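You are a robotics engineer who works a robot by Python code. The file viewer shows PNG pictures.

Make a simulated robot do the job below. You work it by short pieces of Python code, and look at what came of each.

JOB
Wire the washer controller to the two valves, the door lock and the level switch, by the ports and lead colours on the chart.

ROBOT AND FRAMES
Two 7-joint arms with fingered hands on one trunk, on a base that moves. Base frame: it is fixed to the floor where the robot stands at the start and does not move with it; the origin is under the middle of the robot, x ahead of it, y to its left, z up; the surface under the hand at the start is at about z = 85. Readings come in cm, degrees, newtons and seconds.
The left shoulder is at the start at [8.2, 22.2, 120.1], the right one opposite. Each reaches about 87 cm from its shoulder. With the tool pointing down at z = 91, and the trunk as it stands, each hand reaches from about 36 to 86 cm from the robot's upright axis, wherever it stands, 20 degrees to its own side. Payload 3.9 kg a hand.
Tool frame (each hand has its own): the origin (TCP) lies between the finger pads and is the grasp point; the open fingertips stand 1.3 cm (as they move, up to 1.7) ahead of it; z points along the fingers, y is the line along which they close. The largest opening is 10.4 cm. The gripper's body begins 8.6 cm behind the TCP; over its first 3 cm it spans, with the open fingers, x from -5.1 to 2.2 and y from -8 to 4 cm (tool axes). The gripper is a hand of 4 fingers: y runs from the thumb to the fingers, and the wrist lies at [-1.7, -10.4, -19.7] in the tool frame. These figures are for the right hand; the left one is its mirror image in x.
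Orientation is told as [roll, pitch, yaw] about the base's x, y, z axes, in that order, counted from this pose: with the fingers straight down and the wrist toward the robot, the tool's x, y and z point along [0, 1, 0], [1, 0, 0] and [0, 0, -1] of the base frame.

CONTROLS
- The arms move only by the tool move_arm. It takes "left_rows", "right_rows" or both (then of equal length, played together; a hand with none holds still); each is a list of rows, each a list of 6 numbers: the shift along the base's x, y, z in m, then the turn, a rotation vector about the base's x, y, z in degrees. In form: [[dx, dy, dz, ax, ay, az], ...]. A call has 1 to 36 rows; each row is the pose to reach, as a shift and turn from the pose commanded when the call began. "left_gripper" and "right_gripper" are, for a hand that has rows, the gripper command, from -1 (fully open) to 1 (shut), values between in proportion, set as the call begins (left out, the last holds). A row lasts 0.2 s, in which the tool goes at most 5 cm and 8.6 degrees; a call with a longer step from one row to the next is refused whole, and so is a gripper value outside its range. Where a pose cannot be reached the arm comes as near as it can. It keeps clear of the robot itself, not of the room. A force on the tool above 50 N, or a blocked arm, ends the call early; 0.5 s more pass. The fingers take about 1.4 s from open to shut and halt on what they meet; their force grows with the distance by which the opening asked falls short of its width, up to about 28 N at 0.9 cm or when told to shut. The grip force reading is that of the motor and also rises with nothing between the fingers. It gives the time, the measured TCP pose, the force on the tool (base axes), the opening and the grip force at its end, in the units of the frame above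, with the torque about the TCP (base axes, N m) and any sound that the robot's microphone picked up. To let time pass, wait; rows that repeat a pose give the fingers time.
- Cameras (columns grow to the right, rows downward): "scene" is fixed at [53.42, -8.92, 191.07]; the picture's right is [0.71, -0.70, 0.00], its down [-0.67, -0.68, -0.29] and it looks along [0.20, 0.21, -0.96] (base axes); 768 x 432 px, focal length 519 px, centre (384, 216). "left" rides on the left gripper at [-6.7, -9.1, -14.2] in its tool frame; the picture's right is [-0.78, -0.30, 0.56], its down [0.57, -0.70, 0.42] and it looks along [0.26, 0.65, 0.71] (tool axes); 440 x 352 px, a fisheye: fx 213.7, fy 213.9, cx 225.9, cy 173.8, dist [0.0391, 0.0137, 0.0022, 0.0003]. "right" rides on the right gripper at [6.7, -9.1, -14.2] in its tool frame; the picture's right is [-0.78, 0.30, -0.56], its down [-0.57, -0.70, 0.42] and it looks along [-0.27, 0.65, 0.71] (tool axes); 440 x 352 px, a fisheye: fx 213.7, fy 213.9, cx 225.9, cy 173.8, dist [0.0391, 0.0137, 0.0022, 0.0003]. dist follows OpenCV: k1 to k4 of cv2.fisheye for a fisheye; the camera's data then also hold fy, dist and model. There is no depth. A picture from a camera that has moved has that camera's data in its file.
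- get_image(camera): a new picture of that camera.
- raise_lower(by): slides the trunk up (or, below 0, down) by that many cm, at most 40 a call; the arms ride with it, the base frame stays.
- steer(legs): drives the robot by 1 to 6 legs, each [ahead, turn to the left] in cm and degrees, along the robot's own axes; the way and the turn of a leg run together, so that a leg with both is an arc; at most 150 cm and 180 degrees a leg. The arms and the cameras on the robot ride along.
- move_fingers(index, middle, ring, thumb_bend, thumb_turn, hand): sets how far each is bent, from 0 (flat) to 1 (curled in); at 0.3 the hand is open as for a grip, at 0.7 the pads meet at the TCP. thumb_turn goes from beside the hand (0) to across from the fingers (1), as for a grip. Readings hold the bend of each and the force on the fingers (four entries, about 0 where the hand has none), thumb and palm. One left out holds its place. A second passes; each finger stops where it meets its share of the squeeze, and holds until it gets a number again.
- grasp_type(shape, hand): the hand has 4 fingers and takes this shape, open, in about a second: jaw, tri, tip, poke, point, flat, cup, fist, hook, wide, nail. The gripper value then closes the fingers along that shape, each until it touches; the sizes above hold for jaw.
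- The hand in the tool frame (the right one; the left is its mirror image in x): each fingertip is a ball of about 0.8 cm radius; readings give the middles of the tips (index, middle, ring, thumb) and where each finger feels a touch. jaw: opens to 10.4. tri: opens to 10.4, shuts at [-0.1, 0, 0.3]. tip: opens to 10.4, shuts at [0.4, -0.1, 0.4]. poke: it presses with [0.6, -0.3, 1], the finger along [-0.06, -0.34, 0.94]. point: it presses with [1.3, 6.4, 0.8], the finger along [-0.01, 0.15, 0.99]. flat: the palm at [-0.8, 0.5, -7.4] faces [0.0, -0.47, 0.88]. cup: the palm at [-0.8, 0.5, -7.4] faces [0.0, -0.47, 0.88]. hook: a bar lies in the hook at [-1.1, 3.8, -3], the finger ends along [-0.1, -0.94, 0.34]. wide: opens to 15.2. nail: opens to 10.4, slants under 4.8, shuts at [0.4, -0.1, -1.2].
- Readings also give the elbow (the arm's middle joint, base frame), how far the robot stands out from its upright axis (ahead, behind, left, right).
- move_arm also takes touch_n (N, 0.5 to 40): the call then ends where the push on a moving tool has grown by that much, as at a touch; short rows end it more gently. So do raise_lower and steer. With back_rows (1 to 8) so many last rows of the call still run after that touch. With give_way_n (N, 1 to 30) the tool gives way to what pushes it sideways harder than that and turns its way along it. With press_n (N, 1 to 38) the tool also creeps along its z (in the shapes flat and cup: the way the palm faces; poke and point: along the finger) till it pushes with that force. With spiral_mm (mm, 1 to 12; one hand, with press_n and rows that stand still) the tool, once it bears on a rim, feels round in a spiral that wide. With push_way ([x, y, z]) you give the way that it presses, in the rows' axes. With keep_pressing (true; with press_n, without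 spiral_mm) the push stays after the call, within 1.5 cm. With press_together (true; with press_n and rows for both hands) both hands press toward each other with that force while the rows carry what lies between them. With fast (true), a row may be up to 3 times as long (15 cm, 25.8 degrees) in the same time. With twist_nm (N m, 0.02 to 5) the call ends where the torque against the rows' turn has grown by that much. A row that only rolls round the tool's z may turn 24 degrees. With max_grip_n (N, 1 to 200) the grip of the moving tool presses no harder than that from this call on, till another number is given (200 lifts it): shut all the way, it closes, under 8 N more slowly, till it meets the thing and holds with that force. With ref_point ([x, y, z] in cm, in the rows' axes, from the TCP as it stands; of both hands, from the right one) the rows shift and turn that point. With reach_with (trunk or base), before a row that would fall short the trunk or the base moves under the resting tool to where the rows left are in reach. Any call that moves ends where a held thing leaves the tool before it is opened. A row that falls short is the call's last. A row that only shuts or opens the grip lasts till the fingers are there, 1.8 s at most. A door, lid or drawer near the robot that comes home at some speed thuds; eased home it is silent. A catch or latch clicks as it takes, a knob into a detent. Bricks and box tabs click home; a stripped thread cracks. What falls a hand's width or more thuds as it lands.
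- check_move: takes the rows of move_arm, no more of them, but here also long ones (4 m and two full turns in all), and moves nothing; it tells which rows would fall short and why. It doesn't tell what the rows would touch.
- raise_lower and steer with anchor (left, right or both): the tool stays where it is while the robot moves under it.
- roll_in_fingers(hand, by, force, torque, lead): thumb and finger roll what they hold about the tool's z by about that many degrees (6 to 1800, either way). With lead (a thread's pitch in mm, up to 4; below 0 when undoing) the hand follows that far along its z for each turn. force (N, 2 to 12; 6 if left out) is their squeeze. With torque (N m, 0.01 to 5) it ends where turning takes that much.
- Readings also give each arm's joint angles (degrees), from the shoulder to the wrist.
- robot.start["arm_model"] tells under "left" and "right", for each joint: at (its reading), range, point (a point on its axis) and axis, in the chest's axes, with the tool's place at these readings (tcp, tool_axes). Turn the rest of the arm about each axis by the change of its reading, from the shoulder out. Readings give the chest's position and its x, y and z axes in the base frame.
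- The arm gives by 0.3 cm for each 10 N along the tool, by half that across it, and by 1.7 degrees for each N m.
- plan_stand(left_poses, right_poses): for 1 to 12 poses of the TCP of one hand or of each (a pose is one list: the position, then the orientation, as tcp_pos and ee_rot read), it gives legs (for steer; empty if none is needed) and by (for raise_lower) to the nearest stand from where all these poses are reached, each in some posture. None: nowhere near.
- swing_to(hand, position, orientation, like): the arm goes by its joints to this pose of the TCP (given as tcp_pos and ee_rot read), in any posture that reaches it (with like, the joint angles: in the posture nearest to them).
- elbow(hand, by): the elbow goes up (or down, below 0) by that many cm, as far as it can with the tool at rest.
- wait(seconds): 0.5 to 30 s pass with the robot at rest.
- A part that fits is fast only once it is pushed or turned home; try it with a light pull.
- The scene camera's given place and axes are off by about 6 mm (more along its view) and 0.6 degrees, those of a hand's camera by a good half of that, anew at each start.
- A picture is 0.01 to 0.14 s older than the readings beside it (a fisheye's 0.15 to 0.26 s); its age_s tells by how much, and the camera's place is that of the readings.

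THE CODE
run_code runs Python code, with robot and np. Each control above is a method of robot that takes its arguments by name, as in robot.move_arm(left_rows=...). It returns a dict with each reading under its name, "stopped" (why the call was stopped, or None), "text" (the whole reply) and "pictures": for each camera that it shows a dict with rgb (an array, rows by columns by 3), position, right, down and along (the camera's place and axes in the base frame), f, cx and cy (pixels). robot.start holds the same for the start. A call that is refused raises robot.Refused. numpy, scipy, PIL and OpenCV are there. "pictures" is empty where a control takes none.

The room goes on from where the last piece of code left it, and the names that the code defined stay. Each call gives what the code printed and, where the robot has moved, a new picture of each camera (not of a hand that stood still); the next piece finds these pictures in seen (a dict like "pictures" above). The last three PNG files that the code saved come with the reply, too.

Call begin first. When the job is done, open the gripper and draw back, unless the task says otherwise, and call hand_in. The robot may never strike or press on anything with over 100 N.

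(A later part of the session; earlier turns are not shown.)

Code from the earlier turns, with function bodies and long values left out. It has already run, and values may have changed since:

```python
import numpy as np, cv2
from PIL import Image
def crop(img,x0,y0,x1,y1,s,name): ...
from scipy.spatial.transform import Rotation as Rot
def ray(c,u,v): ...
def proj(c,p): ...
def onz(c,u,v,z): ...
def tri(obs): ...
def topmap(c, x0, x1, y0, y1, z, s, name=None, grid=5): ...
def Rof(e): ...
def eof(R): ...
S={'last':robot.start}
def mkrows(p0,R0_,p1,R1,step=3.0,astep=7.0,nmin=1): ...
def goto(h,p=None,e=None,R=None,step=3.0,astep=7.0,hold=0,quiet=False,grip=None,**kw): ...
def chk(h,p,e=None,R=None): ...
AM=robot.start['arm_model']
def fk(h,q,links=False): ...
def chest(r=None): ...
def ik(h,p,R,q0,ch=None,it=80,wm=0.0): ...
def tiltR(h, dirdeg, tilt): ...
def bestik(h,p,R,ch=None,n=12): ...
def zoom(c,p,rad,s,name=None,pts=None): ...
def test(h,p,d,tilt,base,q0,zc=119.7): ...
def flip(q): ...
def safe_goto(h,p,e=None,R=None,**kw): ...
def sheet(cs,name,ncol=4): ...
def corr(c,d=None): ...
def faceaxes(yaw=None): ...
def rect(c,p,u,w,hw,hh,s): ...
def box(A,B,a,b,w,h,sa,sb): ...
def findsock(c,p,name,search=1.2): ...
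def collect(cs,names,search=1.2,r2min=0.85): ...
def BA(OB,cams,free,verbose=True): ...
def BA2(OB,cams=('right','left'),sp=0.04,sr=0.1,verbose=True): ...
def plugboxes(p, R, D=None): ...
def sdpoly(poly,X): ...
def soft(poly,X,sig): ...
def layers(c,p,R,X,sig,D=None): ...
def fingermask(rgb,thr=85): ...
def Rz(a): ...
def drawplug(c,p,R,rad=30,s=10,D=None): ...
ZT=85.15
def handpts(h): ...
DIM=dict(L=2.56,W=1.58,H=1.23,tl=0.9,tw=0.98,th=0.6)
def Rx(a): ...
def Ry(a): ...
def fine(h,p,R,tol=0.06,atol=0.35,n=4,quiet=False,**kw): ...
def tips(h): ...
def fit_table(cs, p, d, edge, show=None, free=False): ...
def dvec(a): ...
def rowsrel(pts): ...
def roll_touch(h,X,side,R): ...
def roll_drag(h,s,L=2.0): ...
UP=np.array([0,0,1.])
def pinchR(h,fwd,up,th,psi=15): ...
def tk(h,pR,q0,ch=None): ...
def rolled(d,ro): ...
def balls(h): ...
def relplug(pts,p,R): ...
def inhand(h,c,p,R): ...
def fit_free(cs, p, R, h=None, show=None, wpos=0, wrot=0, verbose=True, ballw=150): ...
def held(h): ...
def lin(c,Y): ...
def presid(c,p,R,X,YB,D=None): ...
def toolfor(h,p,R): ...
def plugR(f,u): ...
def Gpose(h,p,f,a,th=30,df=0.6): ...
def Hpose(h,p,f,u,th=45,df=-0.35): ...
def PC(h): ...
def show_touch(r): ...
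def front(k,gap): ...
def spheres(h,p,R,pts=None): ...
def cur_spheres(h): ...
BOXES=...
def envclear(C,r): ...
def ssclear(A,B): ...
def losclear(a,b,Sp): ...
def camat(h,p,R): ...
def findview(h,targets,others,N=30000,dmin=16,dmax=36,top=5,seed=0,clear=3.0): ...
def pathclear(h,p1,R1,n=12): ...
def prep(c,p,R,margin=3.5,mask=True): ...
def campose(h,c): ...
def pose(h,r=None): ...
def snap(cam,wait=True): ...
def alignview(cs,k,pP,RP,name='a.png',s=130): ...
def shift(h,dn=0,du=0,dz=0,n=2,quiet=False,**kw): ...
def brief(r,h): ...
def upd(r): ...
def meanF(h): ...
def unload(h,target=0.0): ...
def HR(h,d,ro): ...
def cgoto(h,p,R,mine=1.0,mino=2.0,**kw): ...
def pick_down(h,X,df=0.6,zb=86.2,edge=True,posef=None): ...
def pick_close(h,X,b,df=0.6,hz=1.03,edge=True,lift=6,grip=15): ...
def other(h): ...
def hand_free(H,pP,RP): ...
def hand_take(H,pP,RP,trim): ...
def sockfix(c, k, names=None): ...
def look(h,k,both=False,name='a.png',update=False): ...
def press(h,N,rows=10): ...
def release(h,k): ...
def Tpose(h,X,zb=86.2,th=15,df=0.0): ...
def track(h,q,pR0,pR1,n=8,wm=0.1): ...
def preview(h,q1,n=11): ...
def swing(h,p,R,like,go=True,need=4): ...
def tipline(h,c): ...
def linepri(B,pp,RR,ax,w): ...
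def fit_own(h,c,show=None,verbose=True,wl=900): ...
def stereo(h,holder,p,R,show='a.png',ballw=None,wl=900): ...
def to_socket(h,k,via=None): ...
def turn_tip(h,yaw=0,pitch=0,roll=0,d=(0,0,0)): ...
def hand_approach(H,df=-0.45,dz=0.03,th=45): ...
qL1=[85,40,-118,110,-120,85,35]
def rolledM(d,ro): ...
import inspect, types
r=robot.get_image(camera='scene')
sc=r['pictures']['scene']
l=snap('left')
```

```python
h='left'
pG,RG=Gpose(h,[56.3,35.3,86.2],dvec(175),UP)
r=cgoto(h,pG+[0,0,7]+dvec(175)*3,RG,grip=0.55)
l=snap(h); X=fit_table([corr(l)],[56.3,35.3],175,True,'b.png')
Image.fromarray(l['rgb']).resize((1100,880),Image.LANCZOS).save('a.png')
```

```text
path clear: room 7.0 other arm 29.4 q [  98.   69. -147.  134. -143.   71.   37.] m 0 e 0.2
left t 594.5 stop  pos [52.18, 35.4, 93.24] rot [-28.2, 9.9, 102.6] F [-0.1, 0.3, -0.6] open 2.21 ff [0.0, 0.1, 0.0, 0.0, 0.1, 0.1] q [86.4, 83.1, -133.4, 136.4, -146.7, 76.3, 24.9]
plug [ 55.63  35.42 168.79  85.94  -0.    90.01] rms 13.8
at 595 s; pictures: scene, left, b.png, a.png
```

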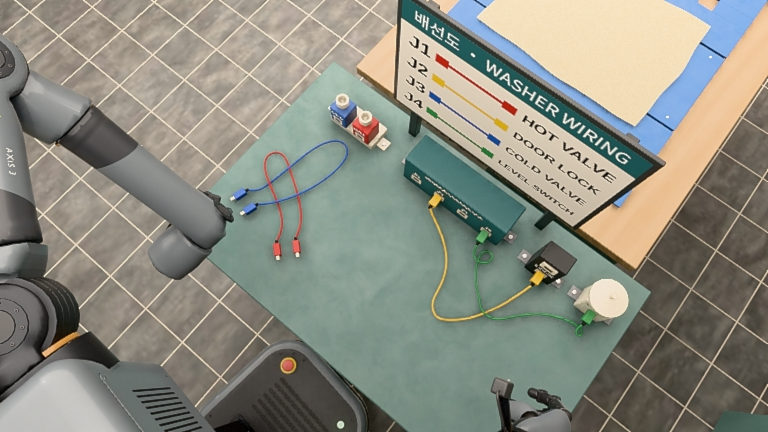

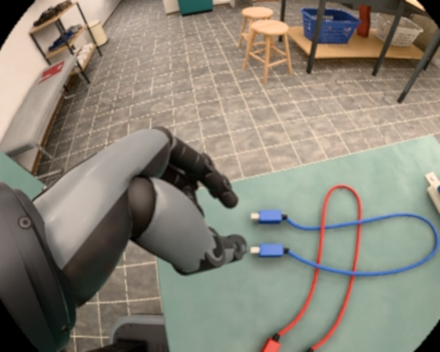

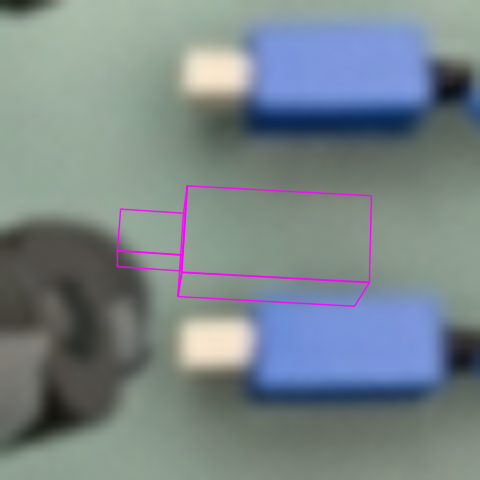

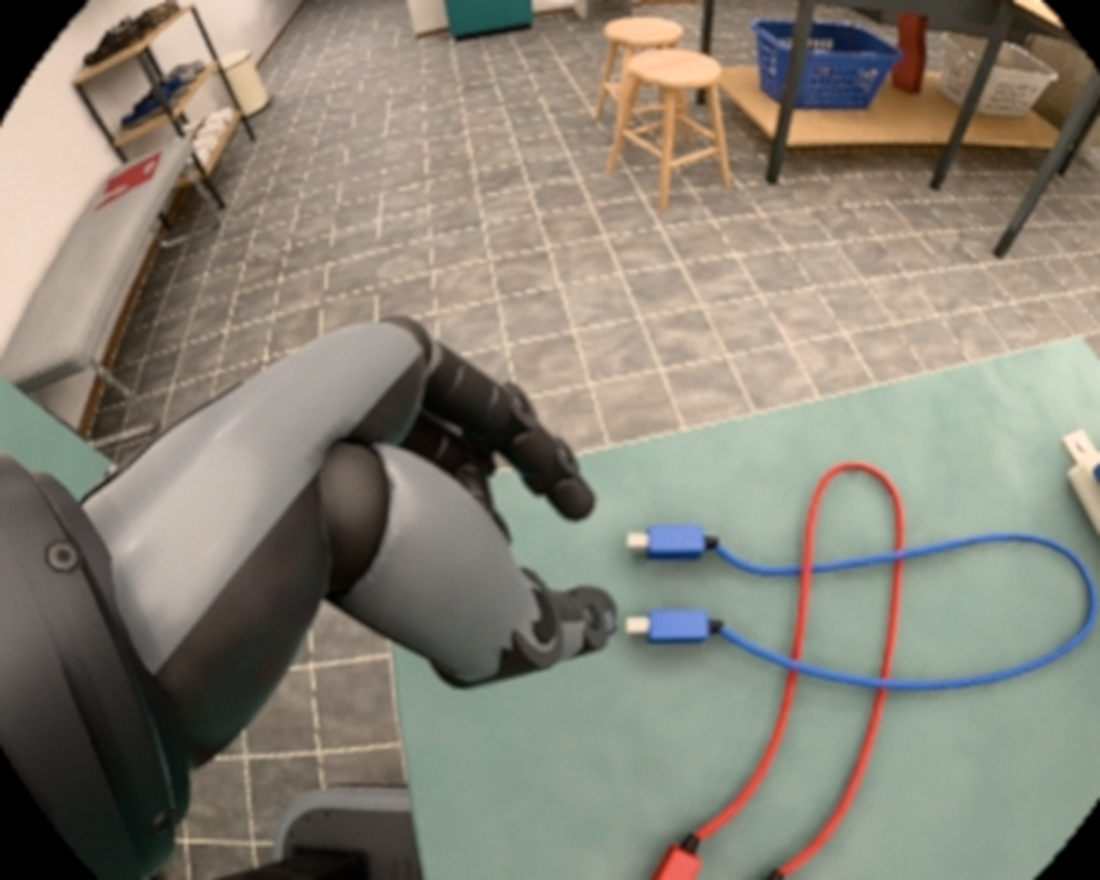

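```python
cc=corr(l)
ims=[]
for uv in [(679/2.5,625/2.5),(675/2.5,541/2.5)]:
    p=onz(cc,uv,85.9) if len(inspect.signature(onz).parameters)==3 else onz(cc,uv[0],uv[1],85.9)
    print(p)
    for e in (True,False):
        X=fit_table([cc],p,175,e,'t.png'); ims.append(np.array(Image.open('t.png')))
Image.fromarray(np.vstack([np.hstack(ims[:2]),np.hstack(ims[2:])])).save('b.png')
Image.fromarray(l['rgb'][175:315,290:390]).resize((800,1120),Image.LANCZOS).save('a.png')
import os; os.remove('t.png')
```

```text
[56.52812793 33.83916266 85.9       ]
plug [ 56.34  33.81 171.92  85.94  -0.03  90.01] rms 5.1
plug [ 56.4   34.   173.95  85.77  -0.04   0.04] rms 11.9
[57.01718185 37.79850058 85.9       ]
plug [ 56.9   37.73 172.35  85.94  -0.02  89.92] rms 5.2
plug [ 56.98  37.97 173.4   85.77  -0.03   0.08] rms 9.0
at 595 s; pictures: b.png, a.png
```

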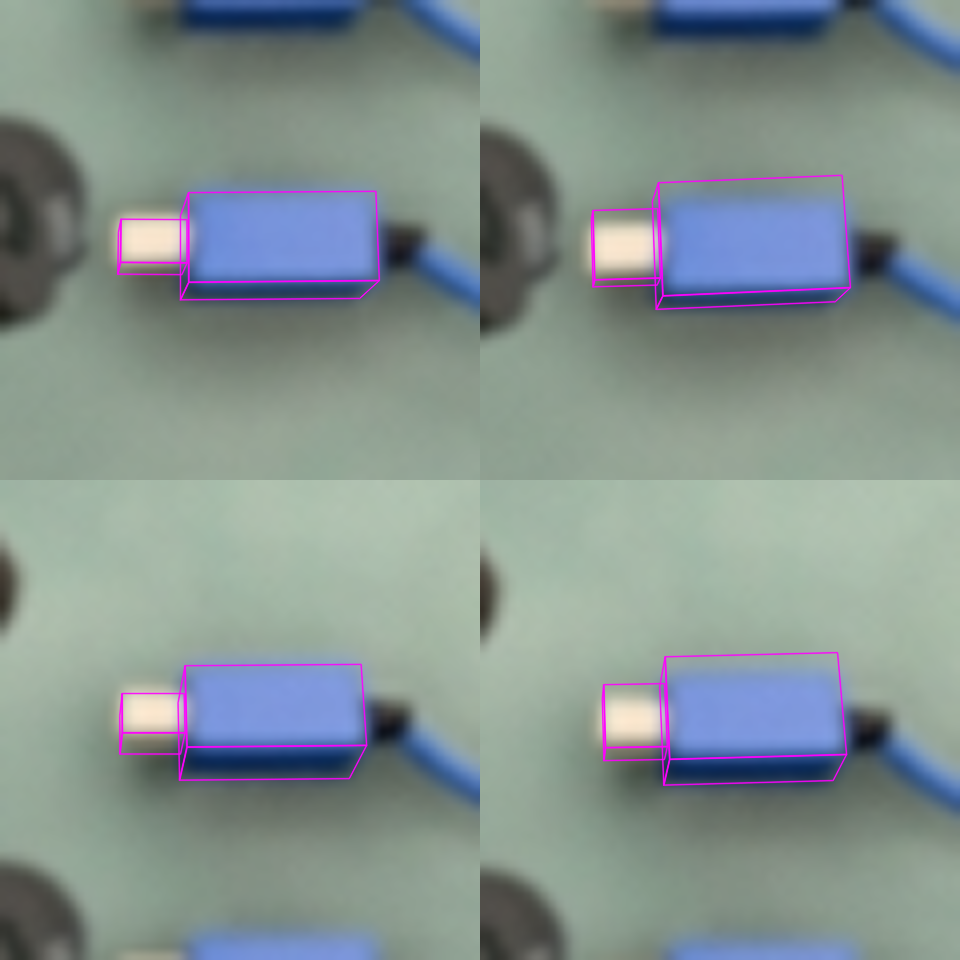

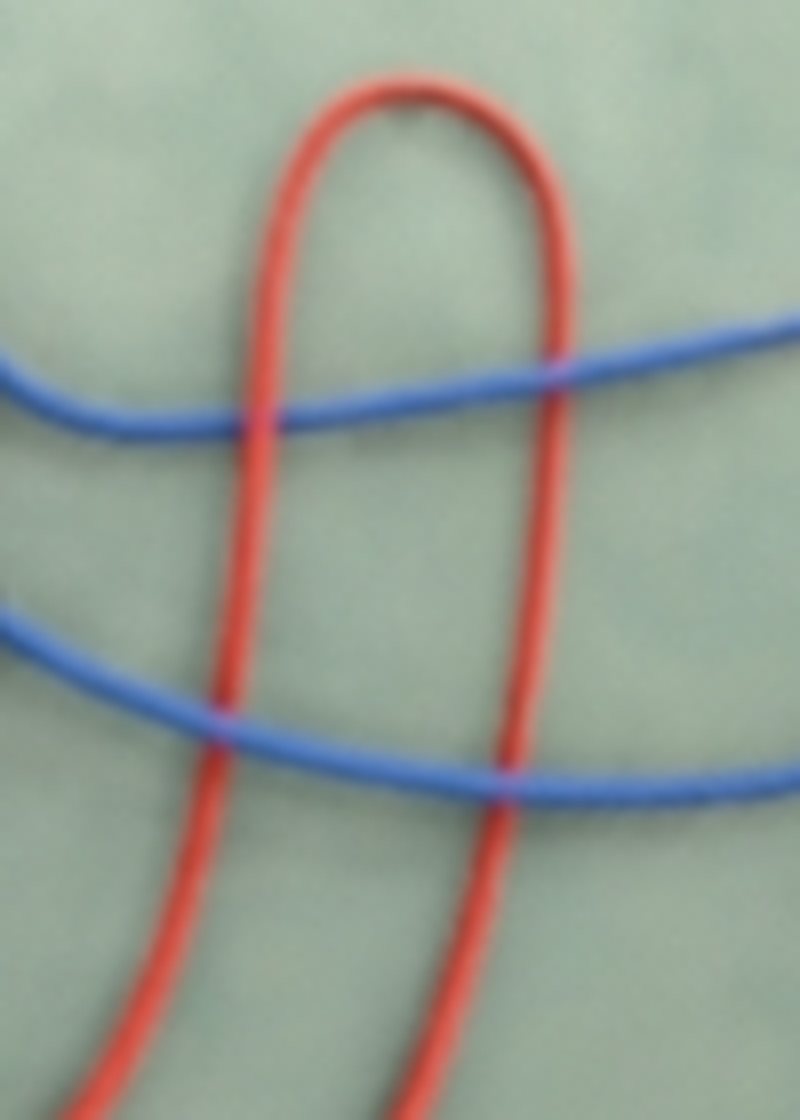

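```python
h='left'
X=np.array([56.34,33.81,171.9]); XB2=np.array([56.9,37.73,172.35])
pG,RG=Gpose(h,np.r_[X[:2],86.2],dvec(X[2]),UP)
print(robot.check_move(left_rows=mkrows(*pose(h),pG,RG,3,7))['text'])
X,b=pick_down(h,X)
```

```text
every row is in reach
left fingertips at the last pose, as now bent (base frame): [[56.1, 35.7, 86.1], [52.3, 33.4, 90.0], [50.3, 32.8, 89.9], [55.9, 31.7, 86.6]]
plug [ 56.37  33.72 172.58  85.94   0.01  89.98] rms 9.5
left t 599.6 stop  pos [55.22, 33.67, 86.3] rot [-28.8, 9.6, 100.0] F [0.6, 0.3, -0.2] open 2.21 ff [0.2, 0.1, 0.0, 0.0, 0.0, 0.0] q [75.1, 67.2, -126.9, 122.2, -147.9, 74.5, 29.7]
plug [ 56.62  33.75 172.09  85.94  -0.03  89.97] rms 7.2
balls (f,l,height) [[1.02, -1.86, 0.79], [0.58, 2.23, 1.16]] [0.1, 0.1, 0.0, 0.0, 0.0, 0.0]
at 600 s; pictures: scene, left, a.png
```

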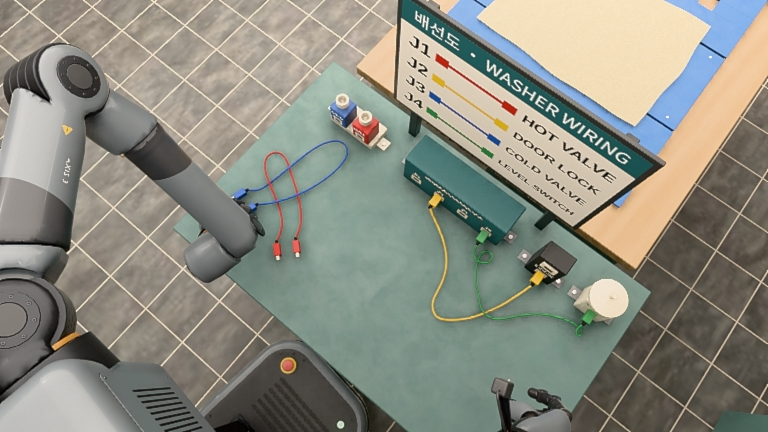

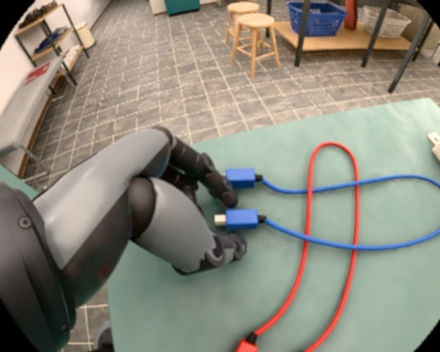

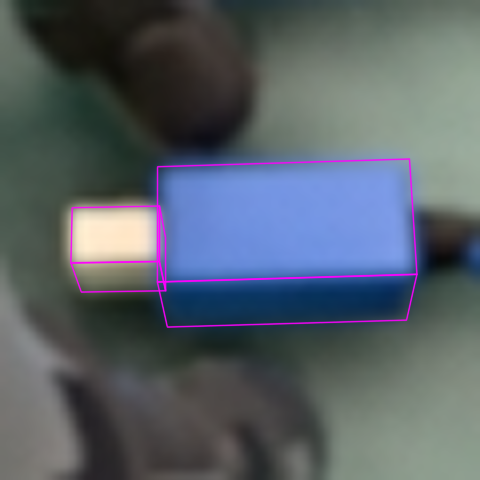

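```python
pick_close('left',X,b,df=0.4,hz=1.05,lift=5)
qL=S['last']['left_joint angles']
qR1=[90,10,-119,96,-132,70,10]; qR2=[-9,1,-54,96,-41,-76,120]
for (x,y,d) in [(60,-2,235),(62,0,235),(60,-2,215),(56,4,235),(56,8,235),(58,12,235),(66,12,235),(70,14,235),(70,14,215),(74,14,215),(74,14,200),(68,8,235)]:
    print((x,y,d),'L',tk('left',Gpose('left',[x,y,86.2],dvec(d),UP),qL),'| R1',tk('right',Gpose('right',[x,y,86.2],dvec(d),UP),qR1),'| R2',tk('right',Gpose('right',[x,y,86.2],dvec(d),UP),qR2))
```

```text
closed 0.45 [15.1, 0.0, 0.0, 0.0, 15.2, 0.0] None
own fit: moved [ 0.36 -0.12 -0.34] turned [ 1.7 -8.7 -3.3] tip moved [ 0.33 -0.25 -0.01] tips [[0.6, 0.14, 1.27], [0.36, 0.3, -1.04]]
None [16.2, 0.0, 0.0, 0.0, 16.2, 0.1]
own fit: moved [-0.06  0.02  0.11] turned [-2.3  5.4 -0.3] tip moved [-0.07 -0.   -0.09] tips [[0.55, 0.08, 1.22], [0.39, 0.36, -1.13]]
balls in plug [[0.55, 0.08, 1.22], [0.39, 0.36, -1.13]]
(60, -2, 235) L e0.0 m20 [73, -3, -103, 46, -83, 95, 58] el[54, 12, 122] | R1 e0.0 m23 [92, 17, -124, 110, -139, 71, 19] el[58, -20, 132] | R2 e0.0 m31 [-20, 8, -50, 109, -42, -71, 114] el[18, -24, 104]
(62, 0, 235) L e0.0 m20 [74, 0, -103, 46, -84, 95, 55] el[54, 14, 122] | R1 e0.0 m25 [91, 17, -122, 105, -137, 70, 15] el[58, -19, 132] | R2 e0.0 m28 [-15, 5, -50, 105, -41, -72, 114] el[21, -22, 103]
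(60, -2, 215) L e0.0 m21 [77, -2, -107, 56, -89, 93, 50] el[54, 12, 123] | R1 e0.0 m27 [90, 13, -120, 102, -125, 77, 27] el[58, -18, 131] | R2 e0.0 m21 [-21, -2, -50, 101, -53, -81, 130] el[18, -18, 104]
(56, 4, 235) L e0.0 m25 [74, 11, -106, 69, -83, 90, 67] el[56, 19, 123] | R1 e0.0 m26 [94, 4, -121, 104, -131, 75, 23] el[57, -13, 131] | R2 e0.0 m27 [-22, 4, -58, 104, -50, -74, 120] el[17, -21, 104]
(56, 8, 235) L e0.0 m27 [74, 18, -107, 76, -85, 88, 68] el[56, 22, 124] | R1 e0.0 m23 [93, 0, -118, 98, -128, 76, 19] el[56, -11, 130] | R2 e0.0 m22 [-19, -1, -61, 98, -51, -77, 123] el[19, -19, 104]
(58, 12, 235) L e0.0 m27 [74, 25, -107, 78, -88, 88, 64] el[56, 25, 125] | R1 e0.0 m20 [91, -3, -115, 89, -126, 75, 12] el[55, -10, 129] | R2 e0.0 m17 [-11, -6, -63, 90, -48, -79, 127] el[23, -16, 104]
(66, 12, 235) L e0.0 m24 [74, 20, -105, 60, -87, 91, 50] el[56, 23, 124] | R1 e0.0 m26 [89, 3, -114, 80, -127, 69, 0] el[56, -13, 129] | R2 e0.0 m16 [4, -7, -58, 82, -37, -80, 127] el[30, -16, 104]
(70, 14, 235) L e0.0 m23 [73, 19, -104, 51, -88, 92, 42] el[56, 23, 124] | R1 e0.0 m24 [87, 1, -111, 70, -126, 66, -8] el[56, -12, 128] | R2 e0.0 m14 [15, -9, -58, 73, -29, -80, 130] el[35, -15, 105]
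(70, 14, 215) L e0.0 m27 [76, 23, -107, 65, -97, 88, 36] el[57, 24, 126] | R1 e0.0 m17 [83, -6, -108, 57, -118, 77, -1] el[54, -9, 126] | R2 e0.0 m5 [19, -18, -57, 61, -31, -90, 149] el[36, -11, 107]
(74, 14, 215) L e0.0 m26 [75, 19, -106, 54, -97, 89, 28] el[57, 22, 125] | R1 e0.0 m16 [82, -7, -107, 49, -119, 74, -8] el[54, -9, 125] | R2 e0.0 m6 [29, -17, -56, 54, -23, -87, 151] el[40, -10, 109]
(74, 14, 200) L e0.0 m30 [77, 23, -108, 65, -104, 85, 24] el[57, 24, 126] | R1 e0.0 m7 [78, -16, -103, 32, -117, 81, -6] el[51, -6, 123] | R2 e0.4 m0 [39, -23, -58, 40, -11, -93, 168] el[42, -7, 112]
(68, 8, 235) L e0.0 m21 [74, 11, -104, 47, -86, 94, 46] el[56, 19, 123] | R1 e0.0 m32 [89, 10, -115, 85, -129, 66, 0] el[57, -16, 130] | R2 e0.0 m20 [3, -3, -53, 86, -35, -77, 122] el[30, -18, 103]
at 606 s; pictures: scene, left, a.png
```

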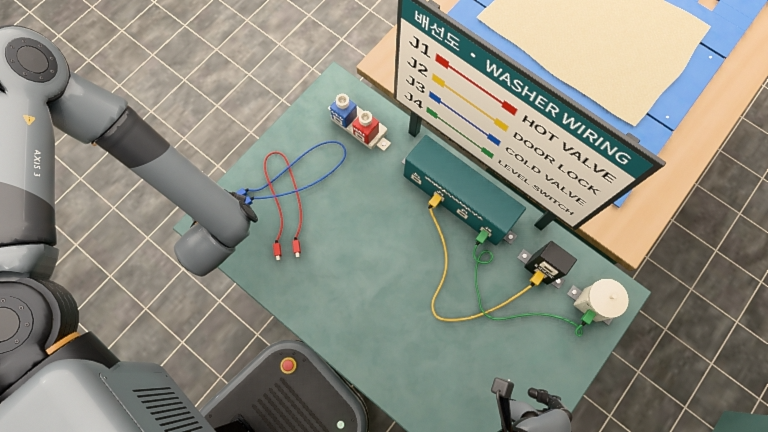

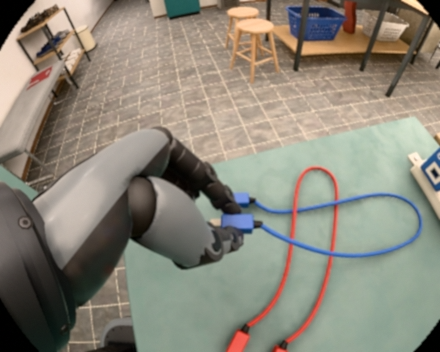

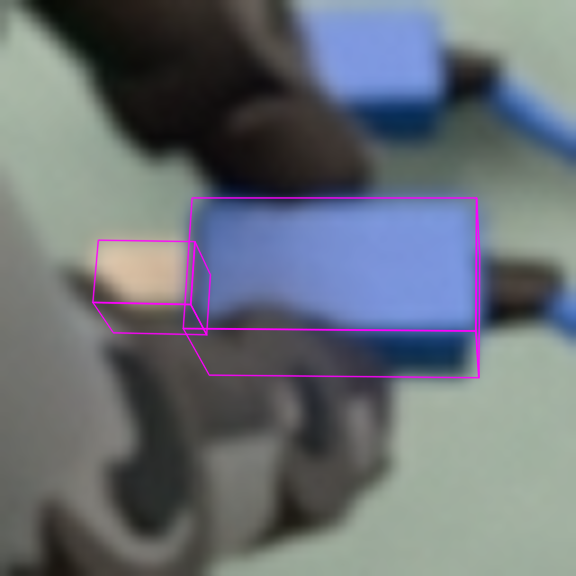

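```python
def carry(h,P,d,roll=90,**kw):
    pt,Rt=toolfor(h,P,Rz(d)@Rx(roll)); kw.setdefault('step',1.5); kw.setdefault('astep',5)
    return cgoto(h,pt,Rt,**kw)
carry('left',[58,18,98],200)
carry('left',[56.5,-1,92],225)
sc=snap('scene'); topmap(sc,42,92,-15,48,85.6,15,'b.png')
```

```text
path clear: room 5.6 other arm 21.0 q [  82.   50. -101.  115. -100.   98.   45.] m 17 e 0.0
left t 609.2 stop  pos [57.16, 17.72, 98.61] rot [-25.1, 8.9, 131.9] F [0.6, -0.9, -0.2] open 0.46 ff [16.4, 0.0, 0.0, 0.0, 16.4, 0.0] q [82.9, 49.6, -101.7, 114.2, -100.1, 97.5, 45.1]
path clear: room 6.1 other arm 4.5 q [ 75.  10. -94.  72. -88. 100.  65.] m 15 e 0.0
left t 612.7 stop  pos [55.64, -1.56, 92.32] rot [-25.0, 8.9, 156.1] F [-0.4, -0.1, 0.1] open 0.46 ff [15.7, 0.0, 0.1, 0.0, 15.6, 0.0] q [74.5, 10.0, -94.6, 71.7, -88.6, 99.9, 64.3]
at 614 s; pictures: scene, left, b.png
```

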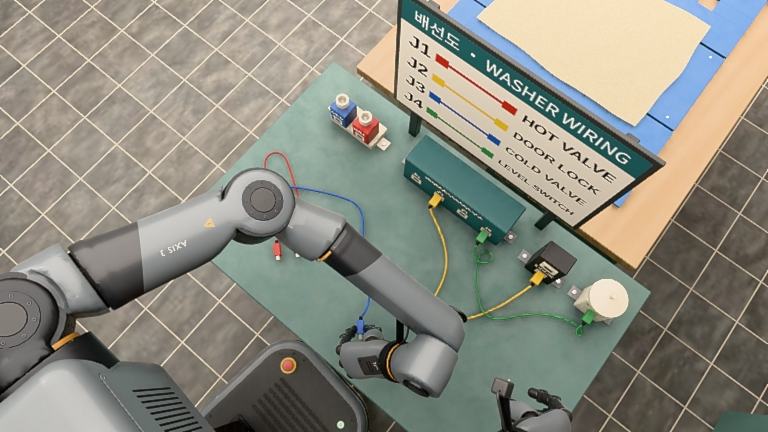

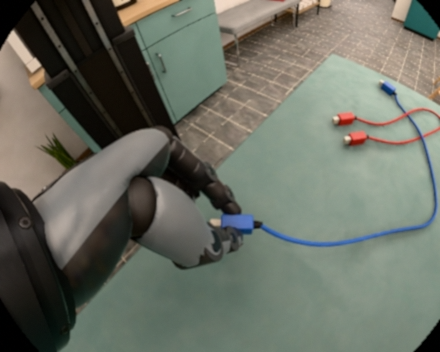

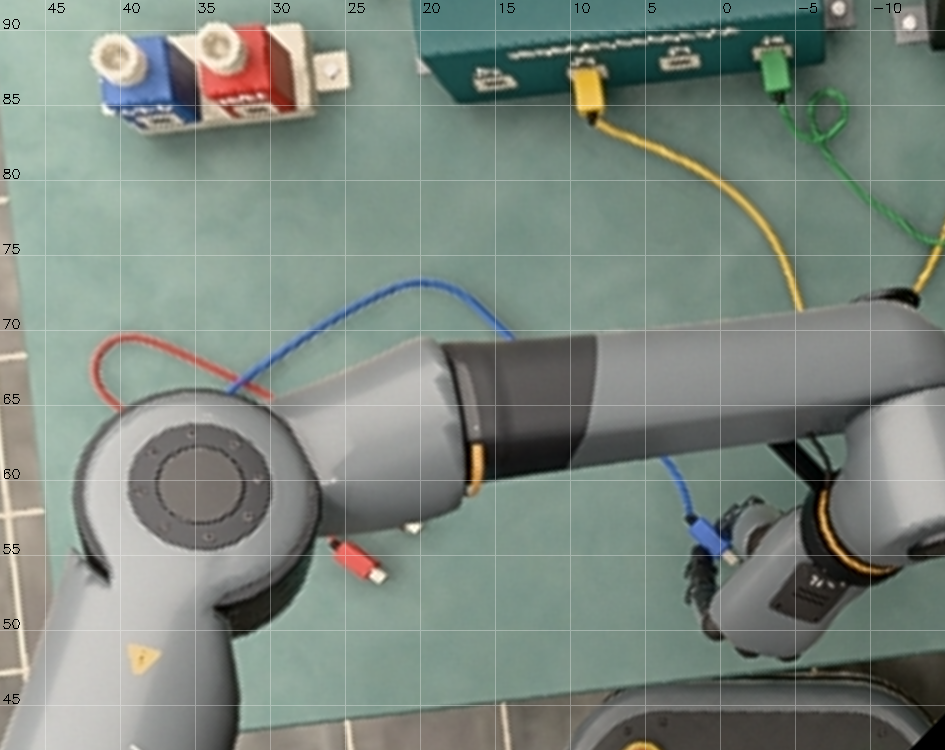

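```python
p0,Rc=pose('right'); cgoto('right',[62,-38,112],Rc)
def place(h,x,y,d,roll=90):
    zc=ZT+0.03+DIM['W']/2
    carry(h,[x,y,zc+2.5],d,roll,quiet=True)
    pt,Rt=toolfor(h,[x,y,zc+0.7],Rz(d)@Rx(roll)); goto(h,pt,R=Rt,step=0.8,quiet=True)
    pt,Rt=toolfor(h,[x,y,zc-0.25],Rz(d)@Rx(roll)); r=goto(h,pt,R=Rt,step=0.1,touch_n=2)
    print('plug z',round(held(h)[0][2]-zc,2),'balls z',np.round(balls(h)[:,2]-ZT,2))
    return r
def let_go(h,d):
    p0,Rc=pose(h)
    upd(robot.move_arm(**{h+'_rows':[[0,0,0.0005,0,0,0]]*2+[[0,0,0.002,0,0,0]]*3,h+'_gripper':0.55}))
    goto(h,p0+[0,0,2.5],R=Rc,step=0.6,quiet=True)
    goto(h,p0+[0,0,7]+dvec(d)*2,R=Rc,step=1.5,quiet=True)
r=place('left',60,-5,232)
```

```text
path clear: room 23.7 other arm 5.7 q [ 101.  132. -112.  130. -106.   54.  -99.] m 14 e 0.0
right t 615.0 stop  pos [61.86, -38.12, 112.17] rot [20.1, 10.3, -50.2] F [0.2, -0.3, 0.1] open 2.76 ff [0.0, 0.0, 0.0, 0.1, 0.1, 0.0] q [97.8, 131.8, -108.9, 130.0, -104.8, 52.7, -98.4]
path clear: room 2.6 other arm 14.0 q [ 72.  -3. -94.  45. -88.  99.  57.] m 16 e 0.0
left t 621.0 stop stopped in row 10 (left hand): the force on the tool changed by as much as was asked; the  pos [59.39, -5.71, 86.34] rot [-25.0, 9.2, 163.8] F [-0.2, 0.8, 0.6] open 0.46 ff [16.5, 0.0, 0.1, 0.0, 16.3, 0.0] q [70.1, -6.3, -96.1, 39.1, -88.8, 97.2, 54.8]
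plug z -0.07 balls z [0.82 1.16]
at 621 s; pictures: scene, right, left
```

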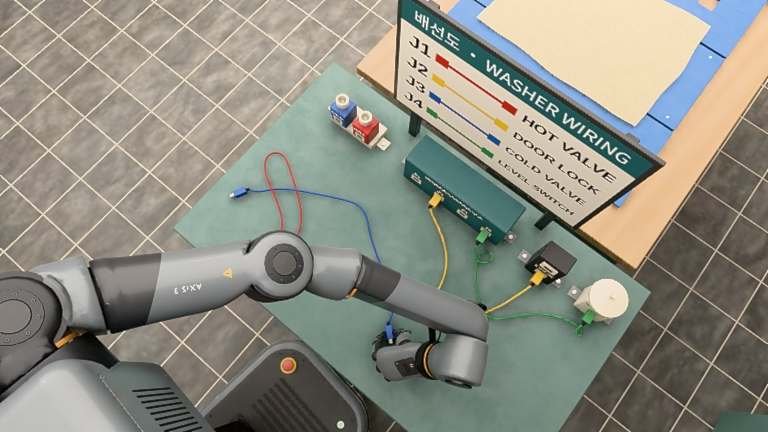

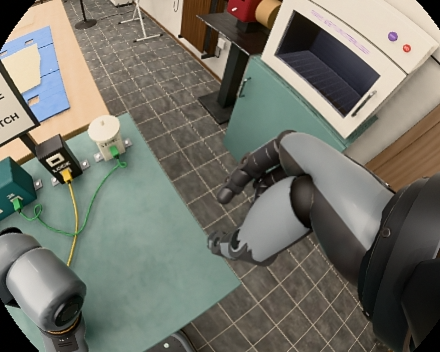

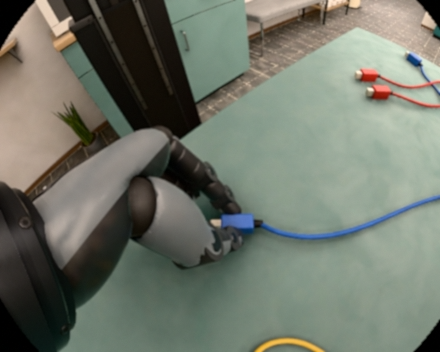

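```python
let_go('left',232)
l=snap('left'); XB1=fit_table([corr(l)],[60,-5],232,True,'t.png'); i1=np.array(Image.open('t.png')); os.remove('t.png')
pG,RG=Gpose('left',[54.6,22.8,86.2],dvec(232),UP)
cgoto('left',pG+[0,0,7]+dvec(232)*3,RG,grip=0.55)
l=snap('left'); Image.fromarray(l['rgb']).resize((1100,880),Image.LANCZOS).save('a.png')
Image.fromarray(i1).save('c.png')
topmap(corr(l),45,80,8,45,85.9,25,'b.png')
```

```text
plug [ 59.68  -5.19 246.65  85.94  -0.01  90.02] rms 9.8
path clear: room 7.0 other arm 13.0 q [  72.   48. -102.  108.  -96.   94.   69.] m 21 e 0.0
left t 628.4 stop  pos [52.43, 19.53, 93.42] rot [-28.9, 9.9, 159.5] F [-0.5, 0.0, -0.8] open 2.3 ff [0.0, 0.0, 0.1, 0.0, 0.1, 0.0] q [73.0, 47.8, -102.2, 107.8, -95.6, 93.9, 68.9]
at 629 s; pictures: scene, left, a.png, c.png, b.png
```

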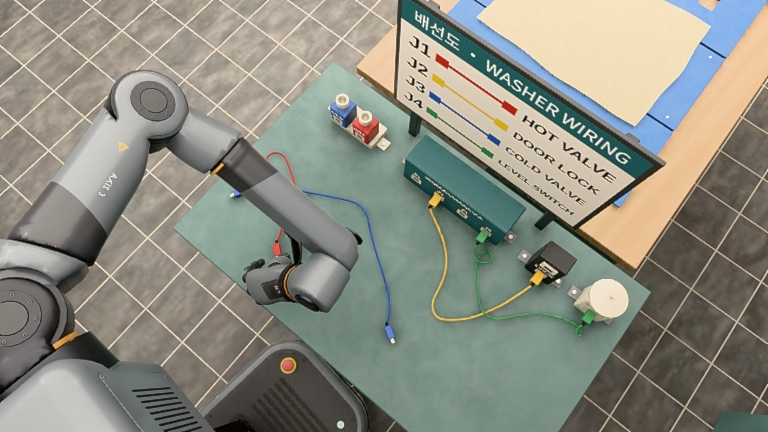

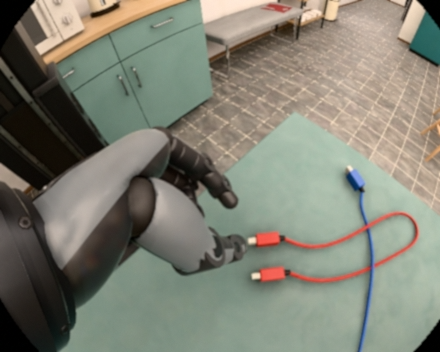

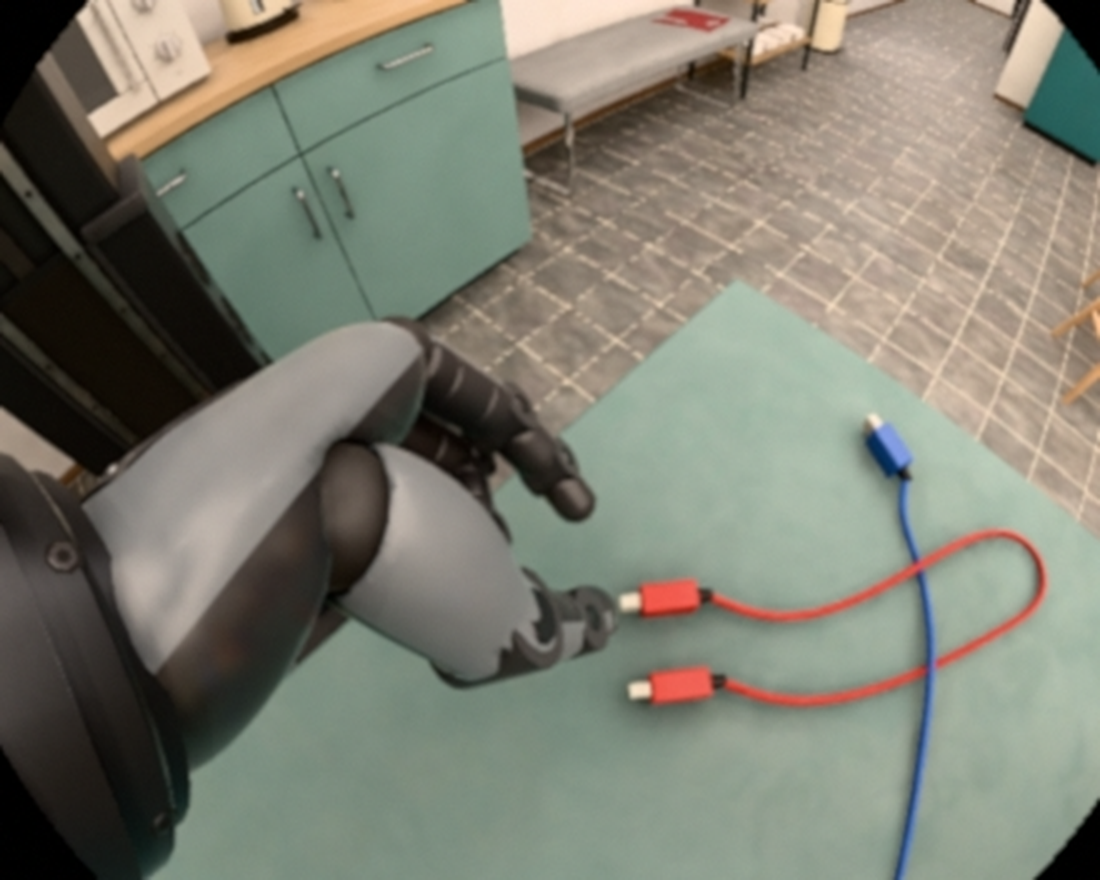

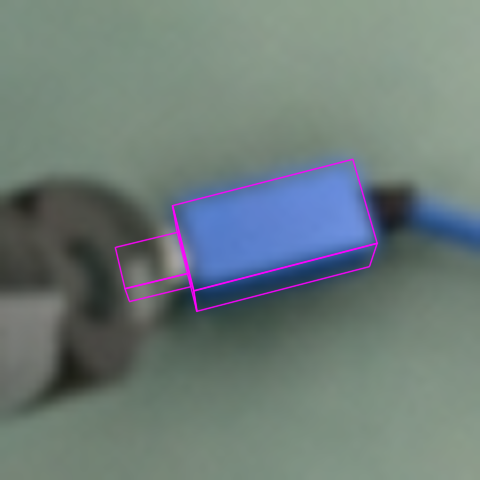

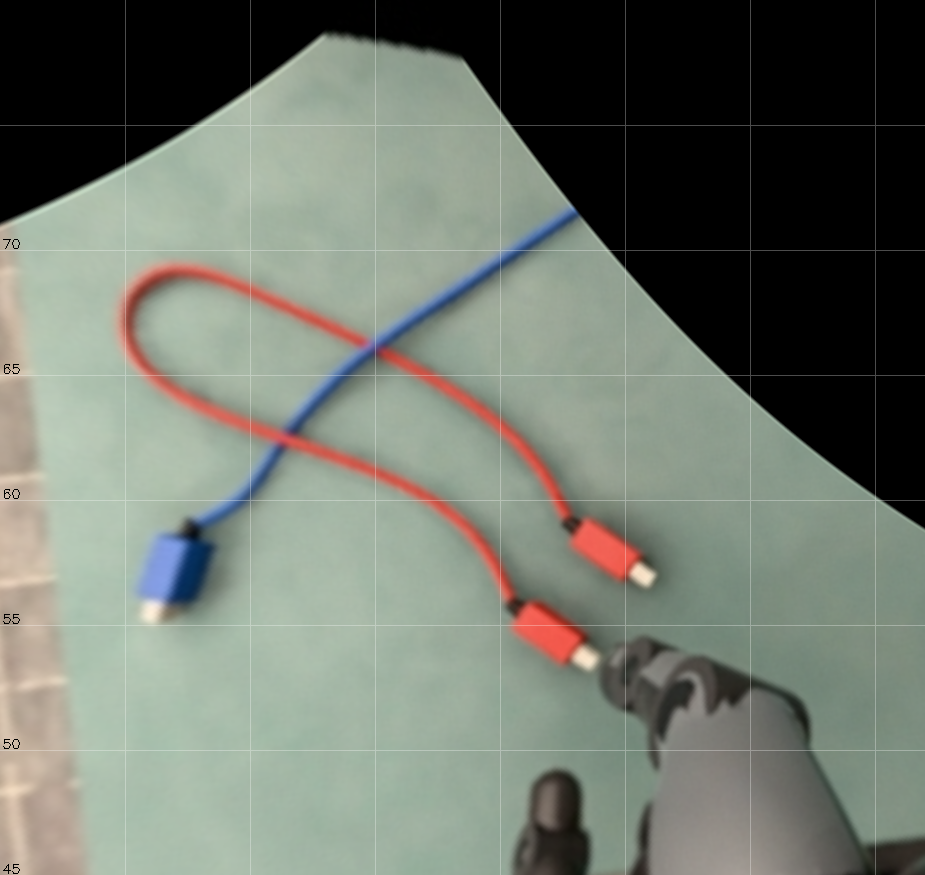

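```python
h='left'
XR1=fit_table([corr(l)],[58.0,20.7],236,True); X=fit_table([corr(l)],[54.7,23.0],236,True)
upd(robot.move_arm(left_rows=[[0]*6]*3,left_gripper=0.6))
X,b=pick_down(h,X,df=0.5,zb=86.3,posef=lambda X:Gpose(h,np.r_[X[:2],86.3]-0.25*dvec(X[2]+90),dvec(X[2]),UP,df=0.45))
```

```text
plug [ 58.02  20.71 235.3   85.94  -0.01  90.08] rms 6.4
plug [ 54.74  22.95 235.5   85.94  -0.05  89.97] rms 6.0
plug [ 54.9   23.14 235.12  85.93   0.02  90.  ] rms 11.1
left t 634.1 stop  pos [53.9, 22.51, 86.47] rot [-28.3, 10.2, 162.6] F [0.3, 0.8, 0.1] open 2.01 ff [0.0, 0.0, 0.1, 0.1, 0.1, 0.0] q [66.8, 46.4, -104.9, 96.7, -99.9, 87.2, 63.3]
plug [ 54.81  23.1  234.54  85.89   0.05  90.  ] rms 12.4
balls (f,l,height) [[0.62, -2.3, 1.1], [0.28, 1.37, 1.4]] [0.1, 0.0, 0.0, 0.1, 0.0, 0.1]
at 635 s; pictures: scene, left, a.png
```

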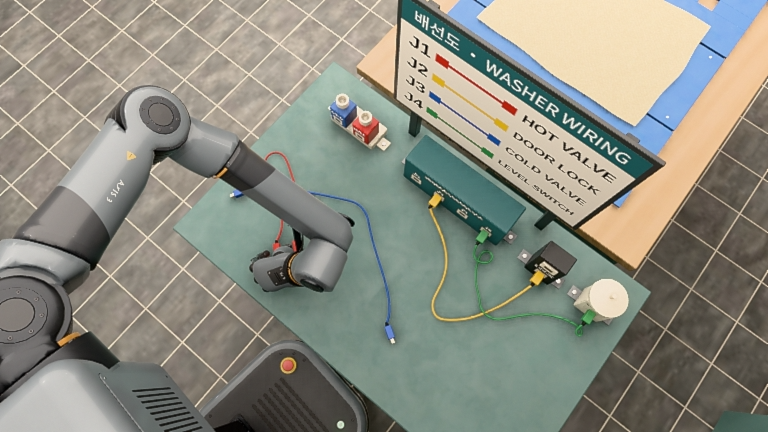

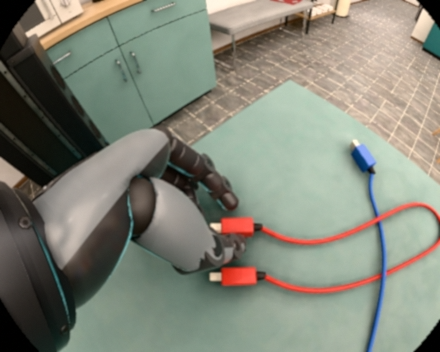

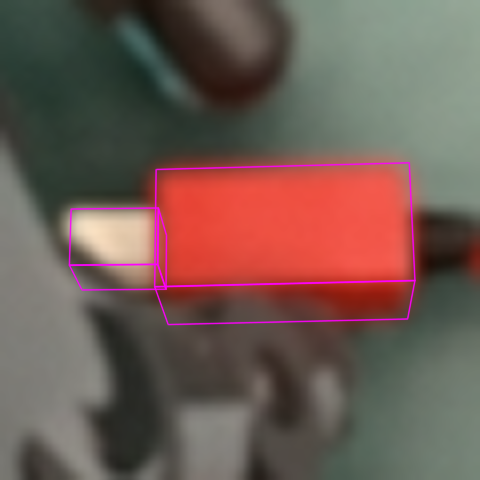

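```python
pick_close('left',X,b,df=0.4,hz=1.08,lift=6)
carry('left',[62,26,103],215)
carry('left',[76,24,99],200)
sc=snap('scene'); topmap(sc,42,92,-15,48,85.6,15,'b.png')
```

```text
closed 0.66 [13.8, 0.0, 0.0, 0.0, 13.7, 0.1] None
own fit: moved [ 0.13 -0.06 -0.18] turned [ 0.9 -6.2  3.1] tip moved [0.12 0.05 0.05] tips [[0.44, 0.24, 1.29], [0.4, 0.27, -1.0]]
None [14.6, 0.0, 0.1, 0.0, 14.8, 0.0]
own fit: moved [-0.03  0.02  0.07] turned [0.7 4.3 1.7] tip moved [-0.04  0.08 -0.09] tips [[0.36, 0.32, 1.31], [0.38, 0.4, -0.97]]
balls in plug [[0.36, 0.32, 1.31], [0.38, 0.4, -0.97]]
path clear: room 7.0 other arm 36.6 q [  86.   62. -101.  113.  -99.  102.   46.] m 13 e 0.0
left t 642.8 stop  pos [61.38, 25.72, 103.43] rot [-33.7, 10.3, 144.0] F [-0.6, 0.3, 0.0] open 0.72 ff [14.7, 0.1, 0.0, 0.0, 14.7, 0.0] q [85.5, 62.0, -100.9, 112.7, -99.9, 101.9, 46.2]
path clear: room 7.8 other arm 36.6 q [  85.   49. -102.   87. -109.   93.   21.] m 22 e 0.0
left t 646.3 stop  pos [75.16, 23.89, 99.17] rot [-33.2, 10.4, 129.1] F [-0.1, 0.0, -0.3] open 0.85 ff [15.3, 0.1, 0.0, 0.1, 15.4, 0.0] q [84.2, 48.9, -101.0, 87.0, -108.8, 93.6, 21.2]
at 647 s; pictures: scene, left, a.png, b.png
```

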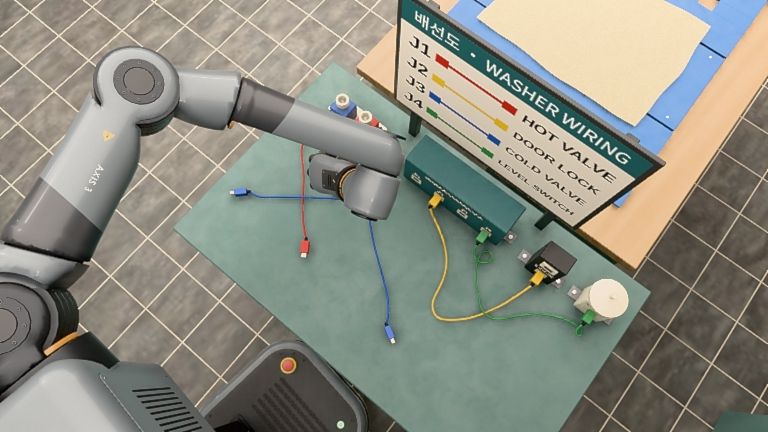

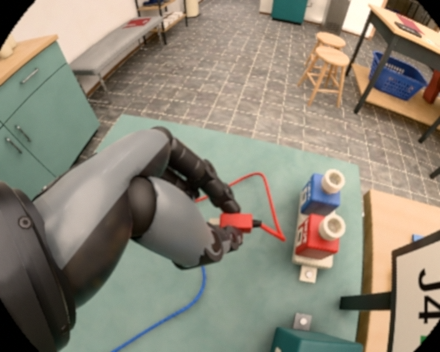

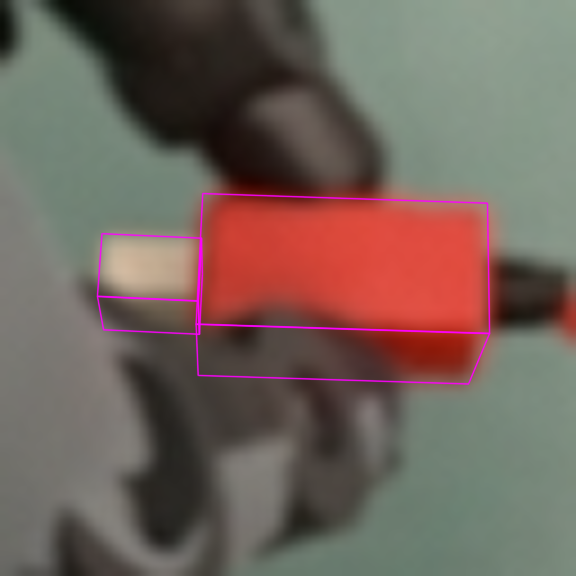

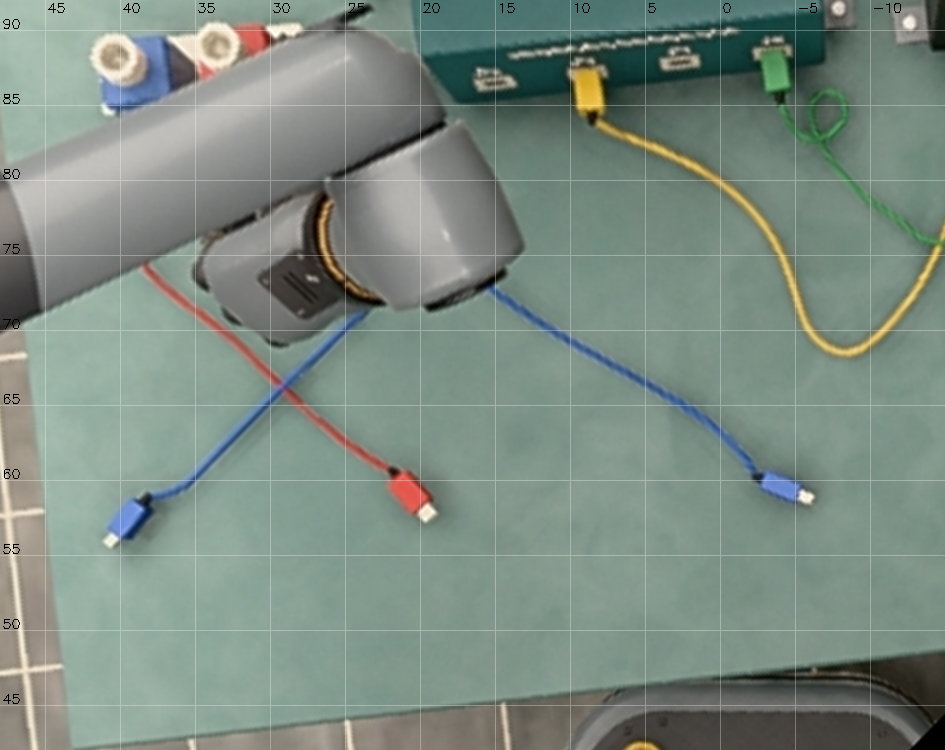

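```python
print(tk('right',Gpose('right',[75,11,86.2],dvec(235),UP),qR1), tk('right',Gpose('right',[75,11,86.2],dvec(220),UP),qR1))
carry('left',[77,17,92],212)
r=place('left',74.5,11,228)
let_go('left',228)
l=snap('left'); XR2=fit_table([corr(l)],[74.5,11],228,True,'a.png')
```

```text
e0.0 m29 [85, 6, -111, 67, -126, 61, -15] el[56, -15, 128] e0.0 m23 [83, 0, -109, 58, -121, 70, -9] el[55, -12, 126]
path clear: room 6.1 other arm 34.8 q [  77.   27.  -99.   60. -106.   96.   28.] m 19 e 0.0
left t 649.0 stop  pos [76.17, 16.42, 92.28] rot [-33.3, 10.1, 141.1] F [0.2, -0.5, 0.3] open 0.89 ff [15.5, 0.1, 0.1, 0.0, 15.4, 0.1] q [77.0, 26.6, -98.4, 60.0, -105.5, 96.1, 27.3]
path clear: room 2.5 other arm 30.4 q [  72.    9.  -95.   36. -101.  100.   35.] m 15 e 0.0
left t 654.4 stop stopped in row 10 (left hand): the force on the tool changed by as much as was asked; the  pos [73.72, 10.27, 86.19] rot [-33.6, 10.6, 157.0] F [0.5, -0.8, 1.2] open 0.71 ff [14.4, 0.1, 0.1, 0.0, 14.3, 0.0] q [69.9, 4.9, -95.8, 28.7, -102.5, 97.2, 32.6]
plug z -0.06 balls z [0.94 1.11]
plug [ 74.79  10.43 220.99  85.94   0.    89.99] rms 11.0
at 660 s; pictures: scene, left, a.png
```

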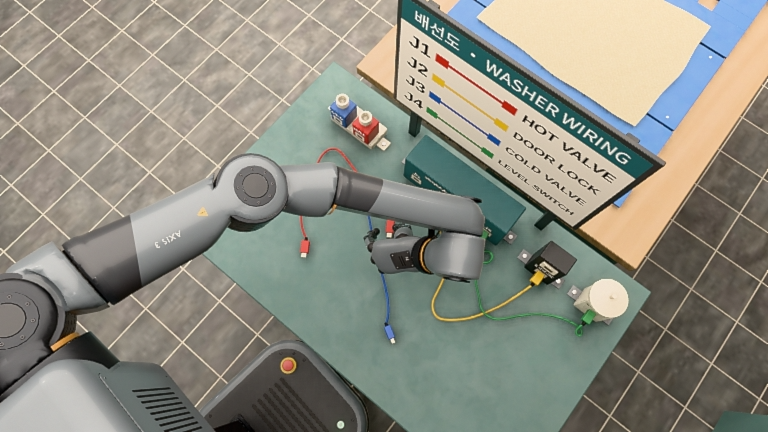

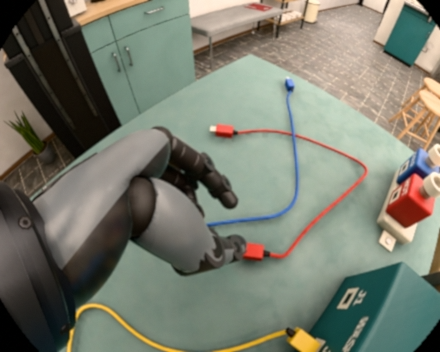

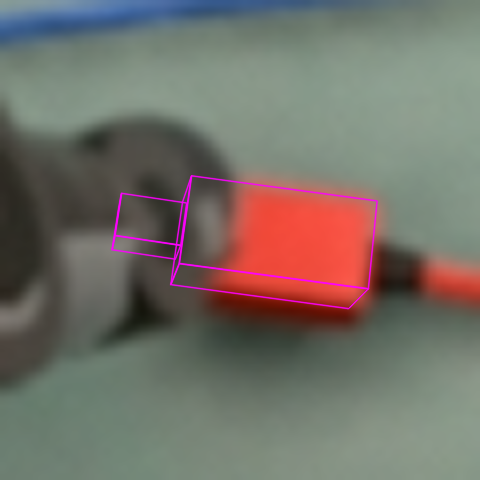

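```python
print(AM['left']['range'])
qL=S['last']['left_joint angles']
pG,RG=Gpose('left',[57,30,95],dvec(175),UP)
cgoto('left',pG,RG,grip=0.55)
l=snap('left'); topmap(corr(l),45,80,12,47,85.9,25,'b.png')
X=fit_table([corr(l)],[57.3,38.0],140,True,'a.png')
qL=S['last']['left_joint angles']
for th in (30,15,0,-15):
    print(th,tk('left',Gpose('left',np.r_[X[:2],86.2],dvec(X[2]),UP,th=th,df=0.3),qL))
```

```text
[[-66.0, 170.0], [-23.0, 147.0], [-147.0, 147.0], [2.0, 144.0], [-164.0, 164.0], [-115.0, 115.0], [-172.0, 172.0]]
path clear: room 7.0 other arm 28.4 q [  84.   75. -121.  134. -136.   83.   24.] m 10 e 0.0
left t 662.5 stop  pos [56.21, 30.0, 95.2] rot [-28.4, 9.9, 102.4] F [-0.4, -0.6, -0.8] open 2.35 ff [0.0, 0.0, 0.0, 0.0, 0.0, 0.0] q [84.3, 75.0, -120.2, 133.5, -135.9, 82.9, 23.5]
plug [ 57.54  37.95 138.48  85.94  -0.    90.  ] rms 12.0
30 e3.7 m0 [11, 95, -61, 124, -164, 47, -20] el[30, 51, 132]
15 e0.0 m8 [44, 91, -90, 122, -156, 60, -31] el[36, 50, 133]
0 e0.0 m20 [58, 83, -101, 117, -144, 72, -41] el[41, 49, 133]
-15 e0.0 m31 [67, 72, -109, 108, -133, 83, -47] el[46, 45, 132]
at 663 s; pictures: scene, left, b.png, a.png
```

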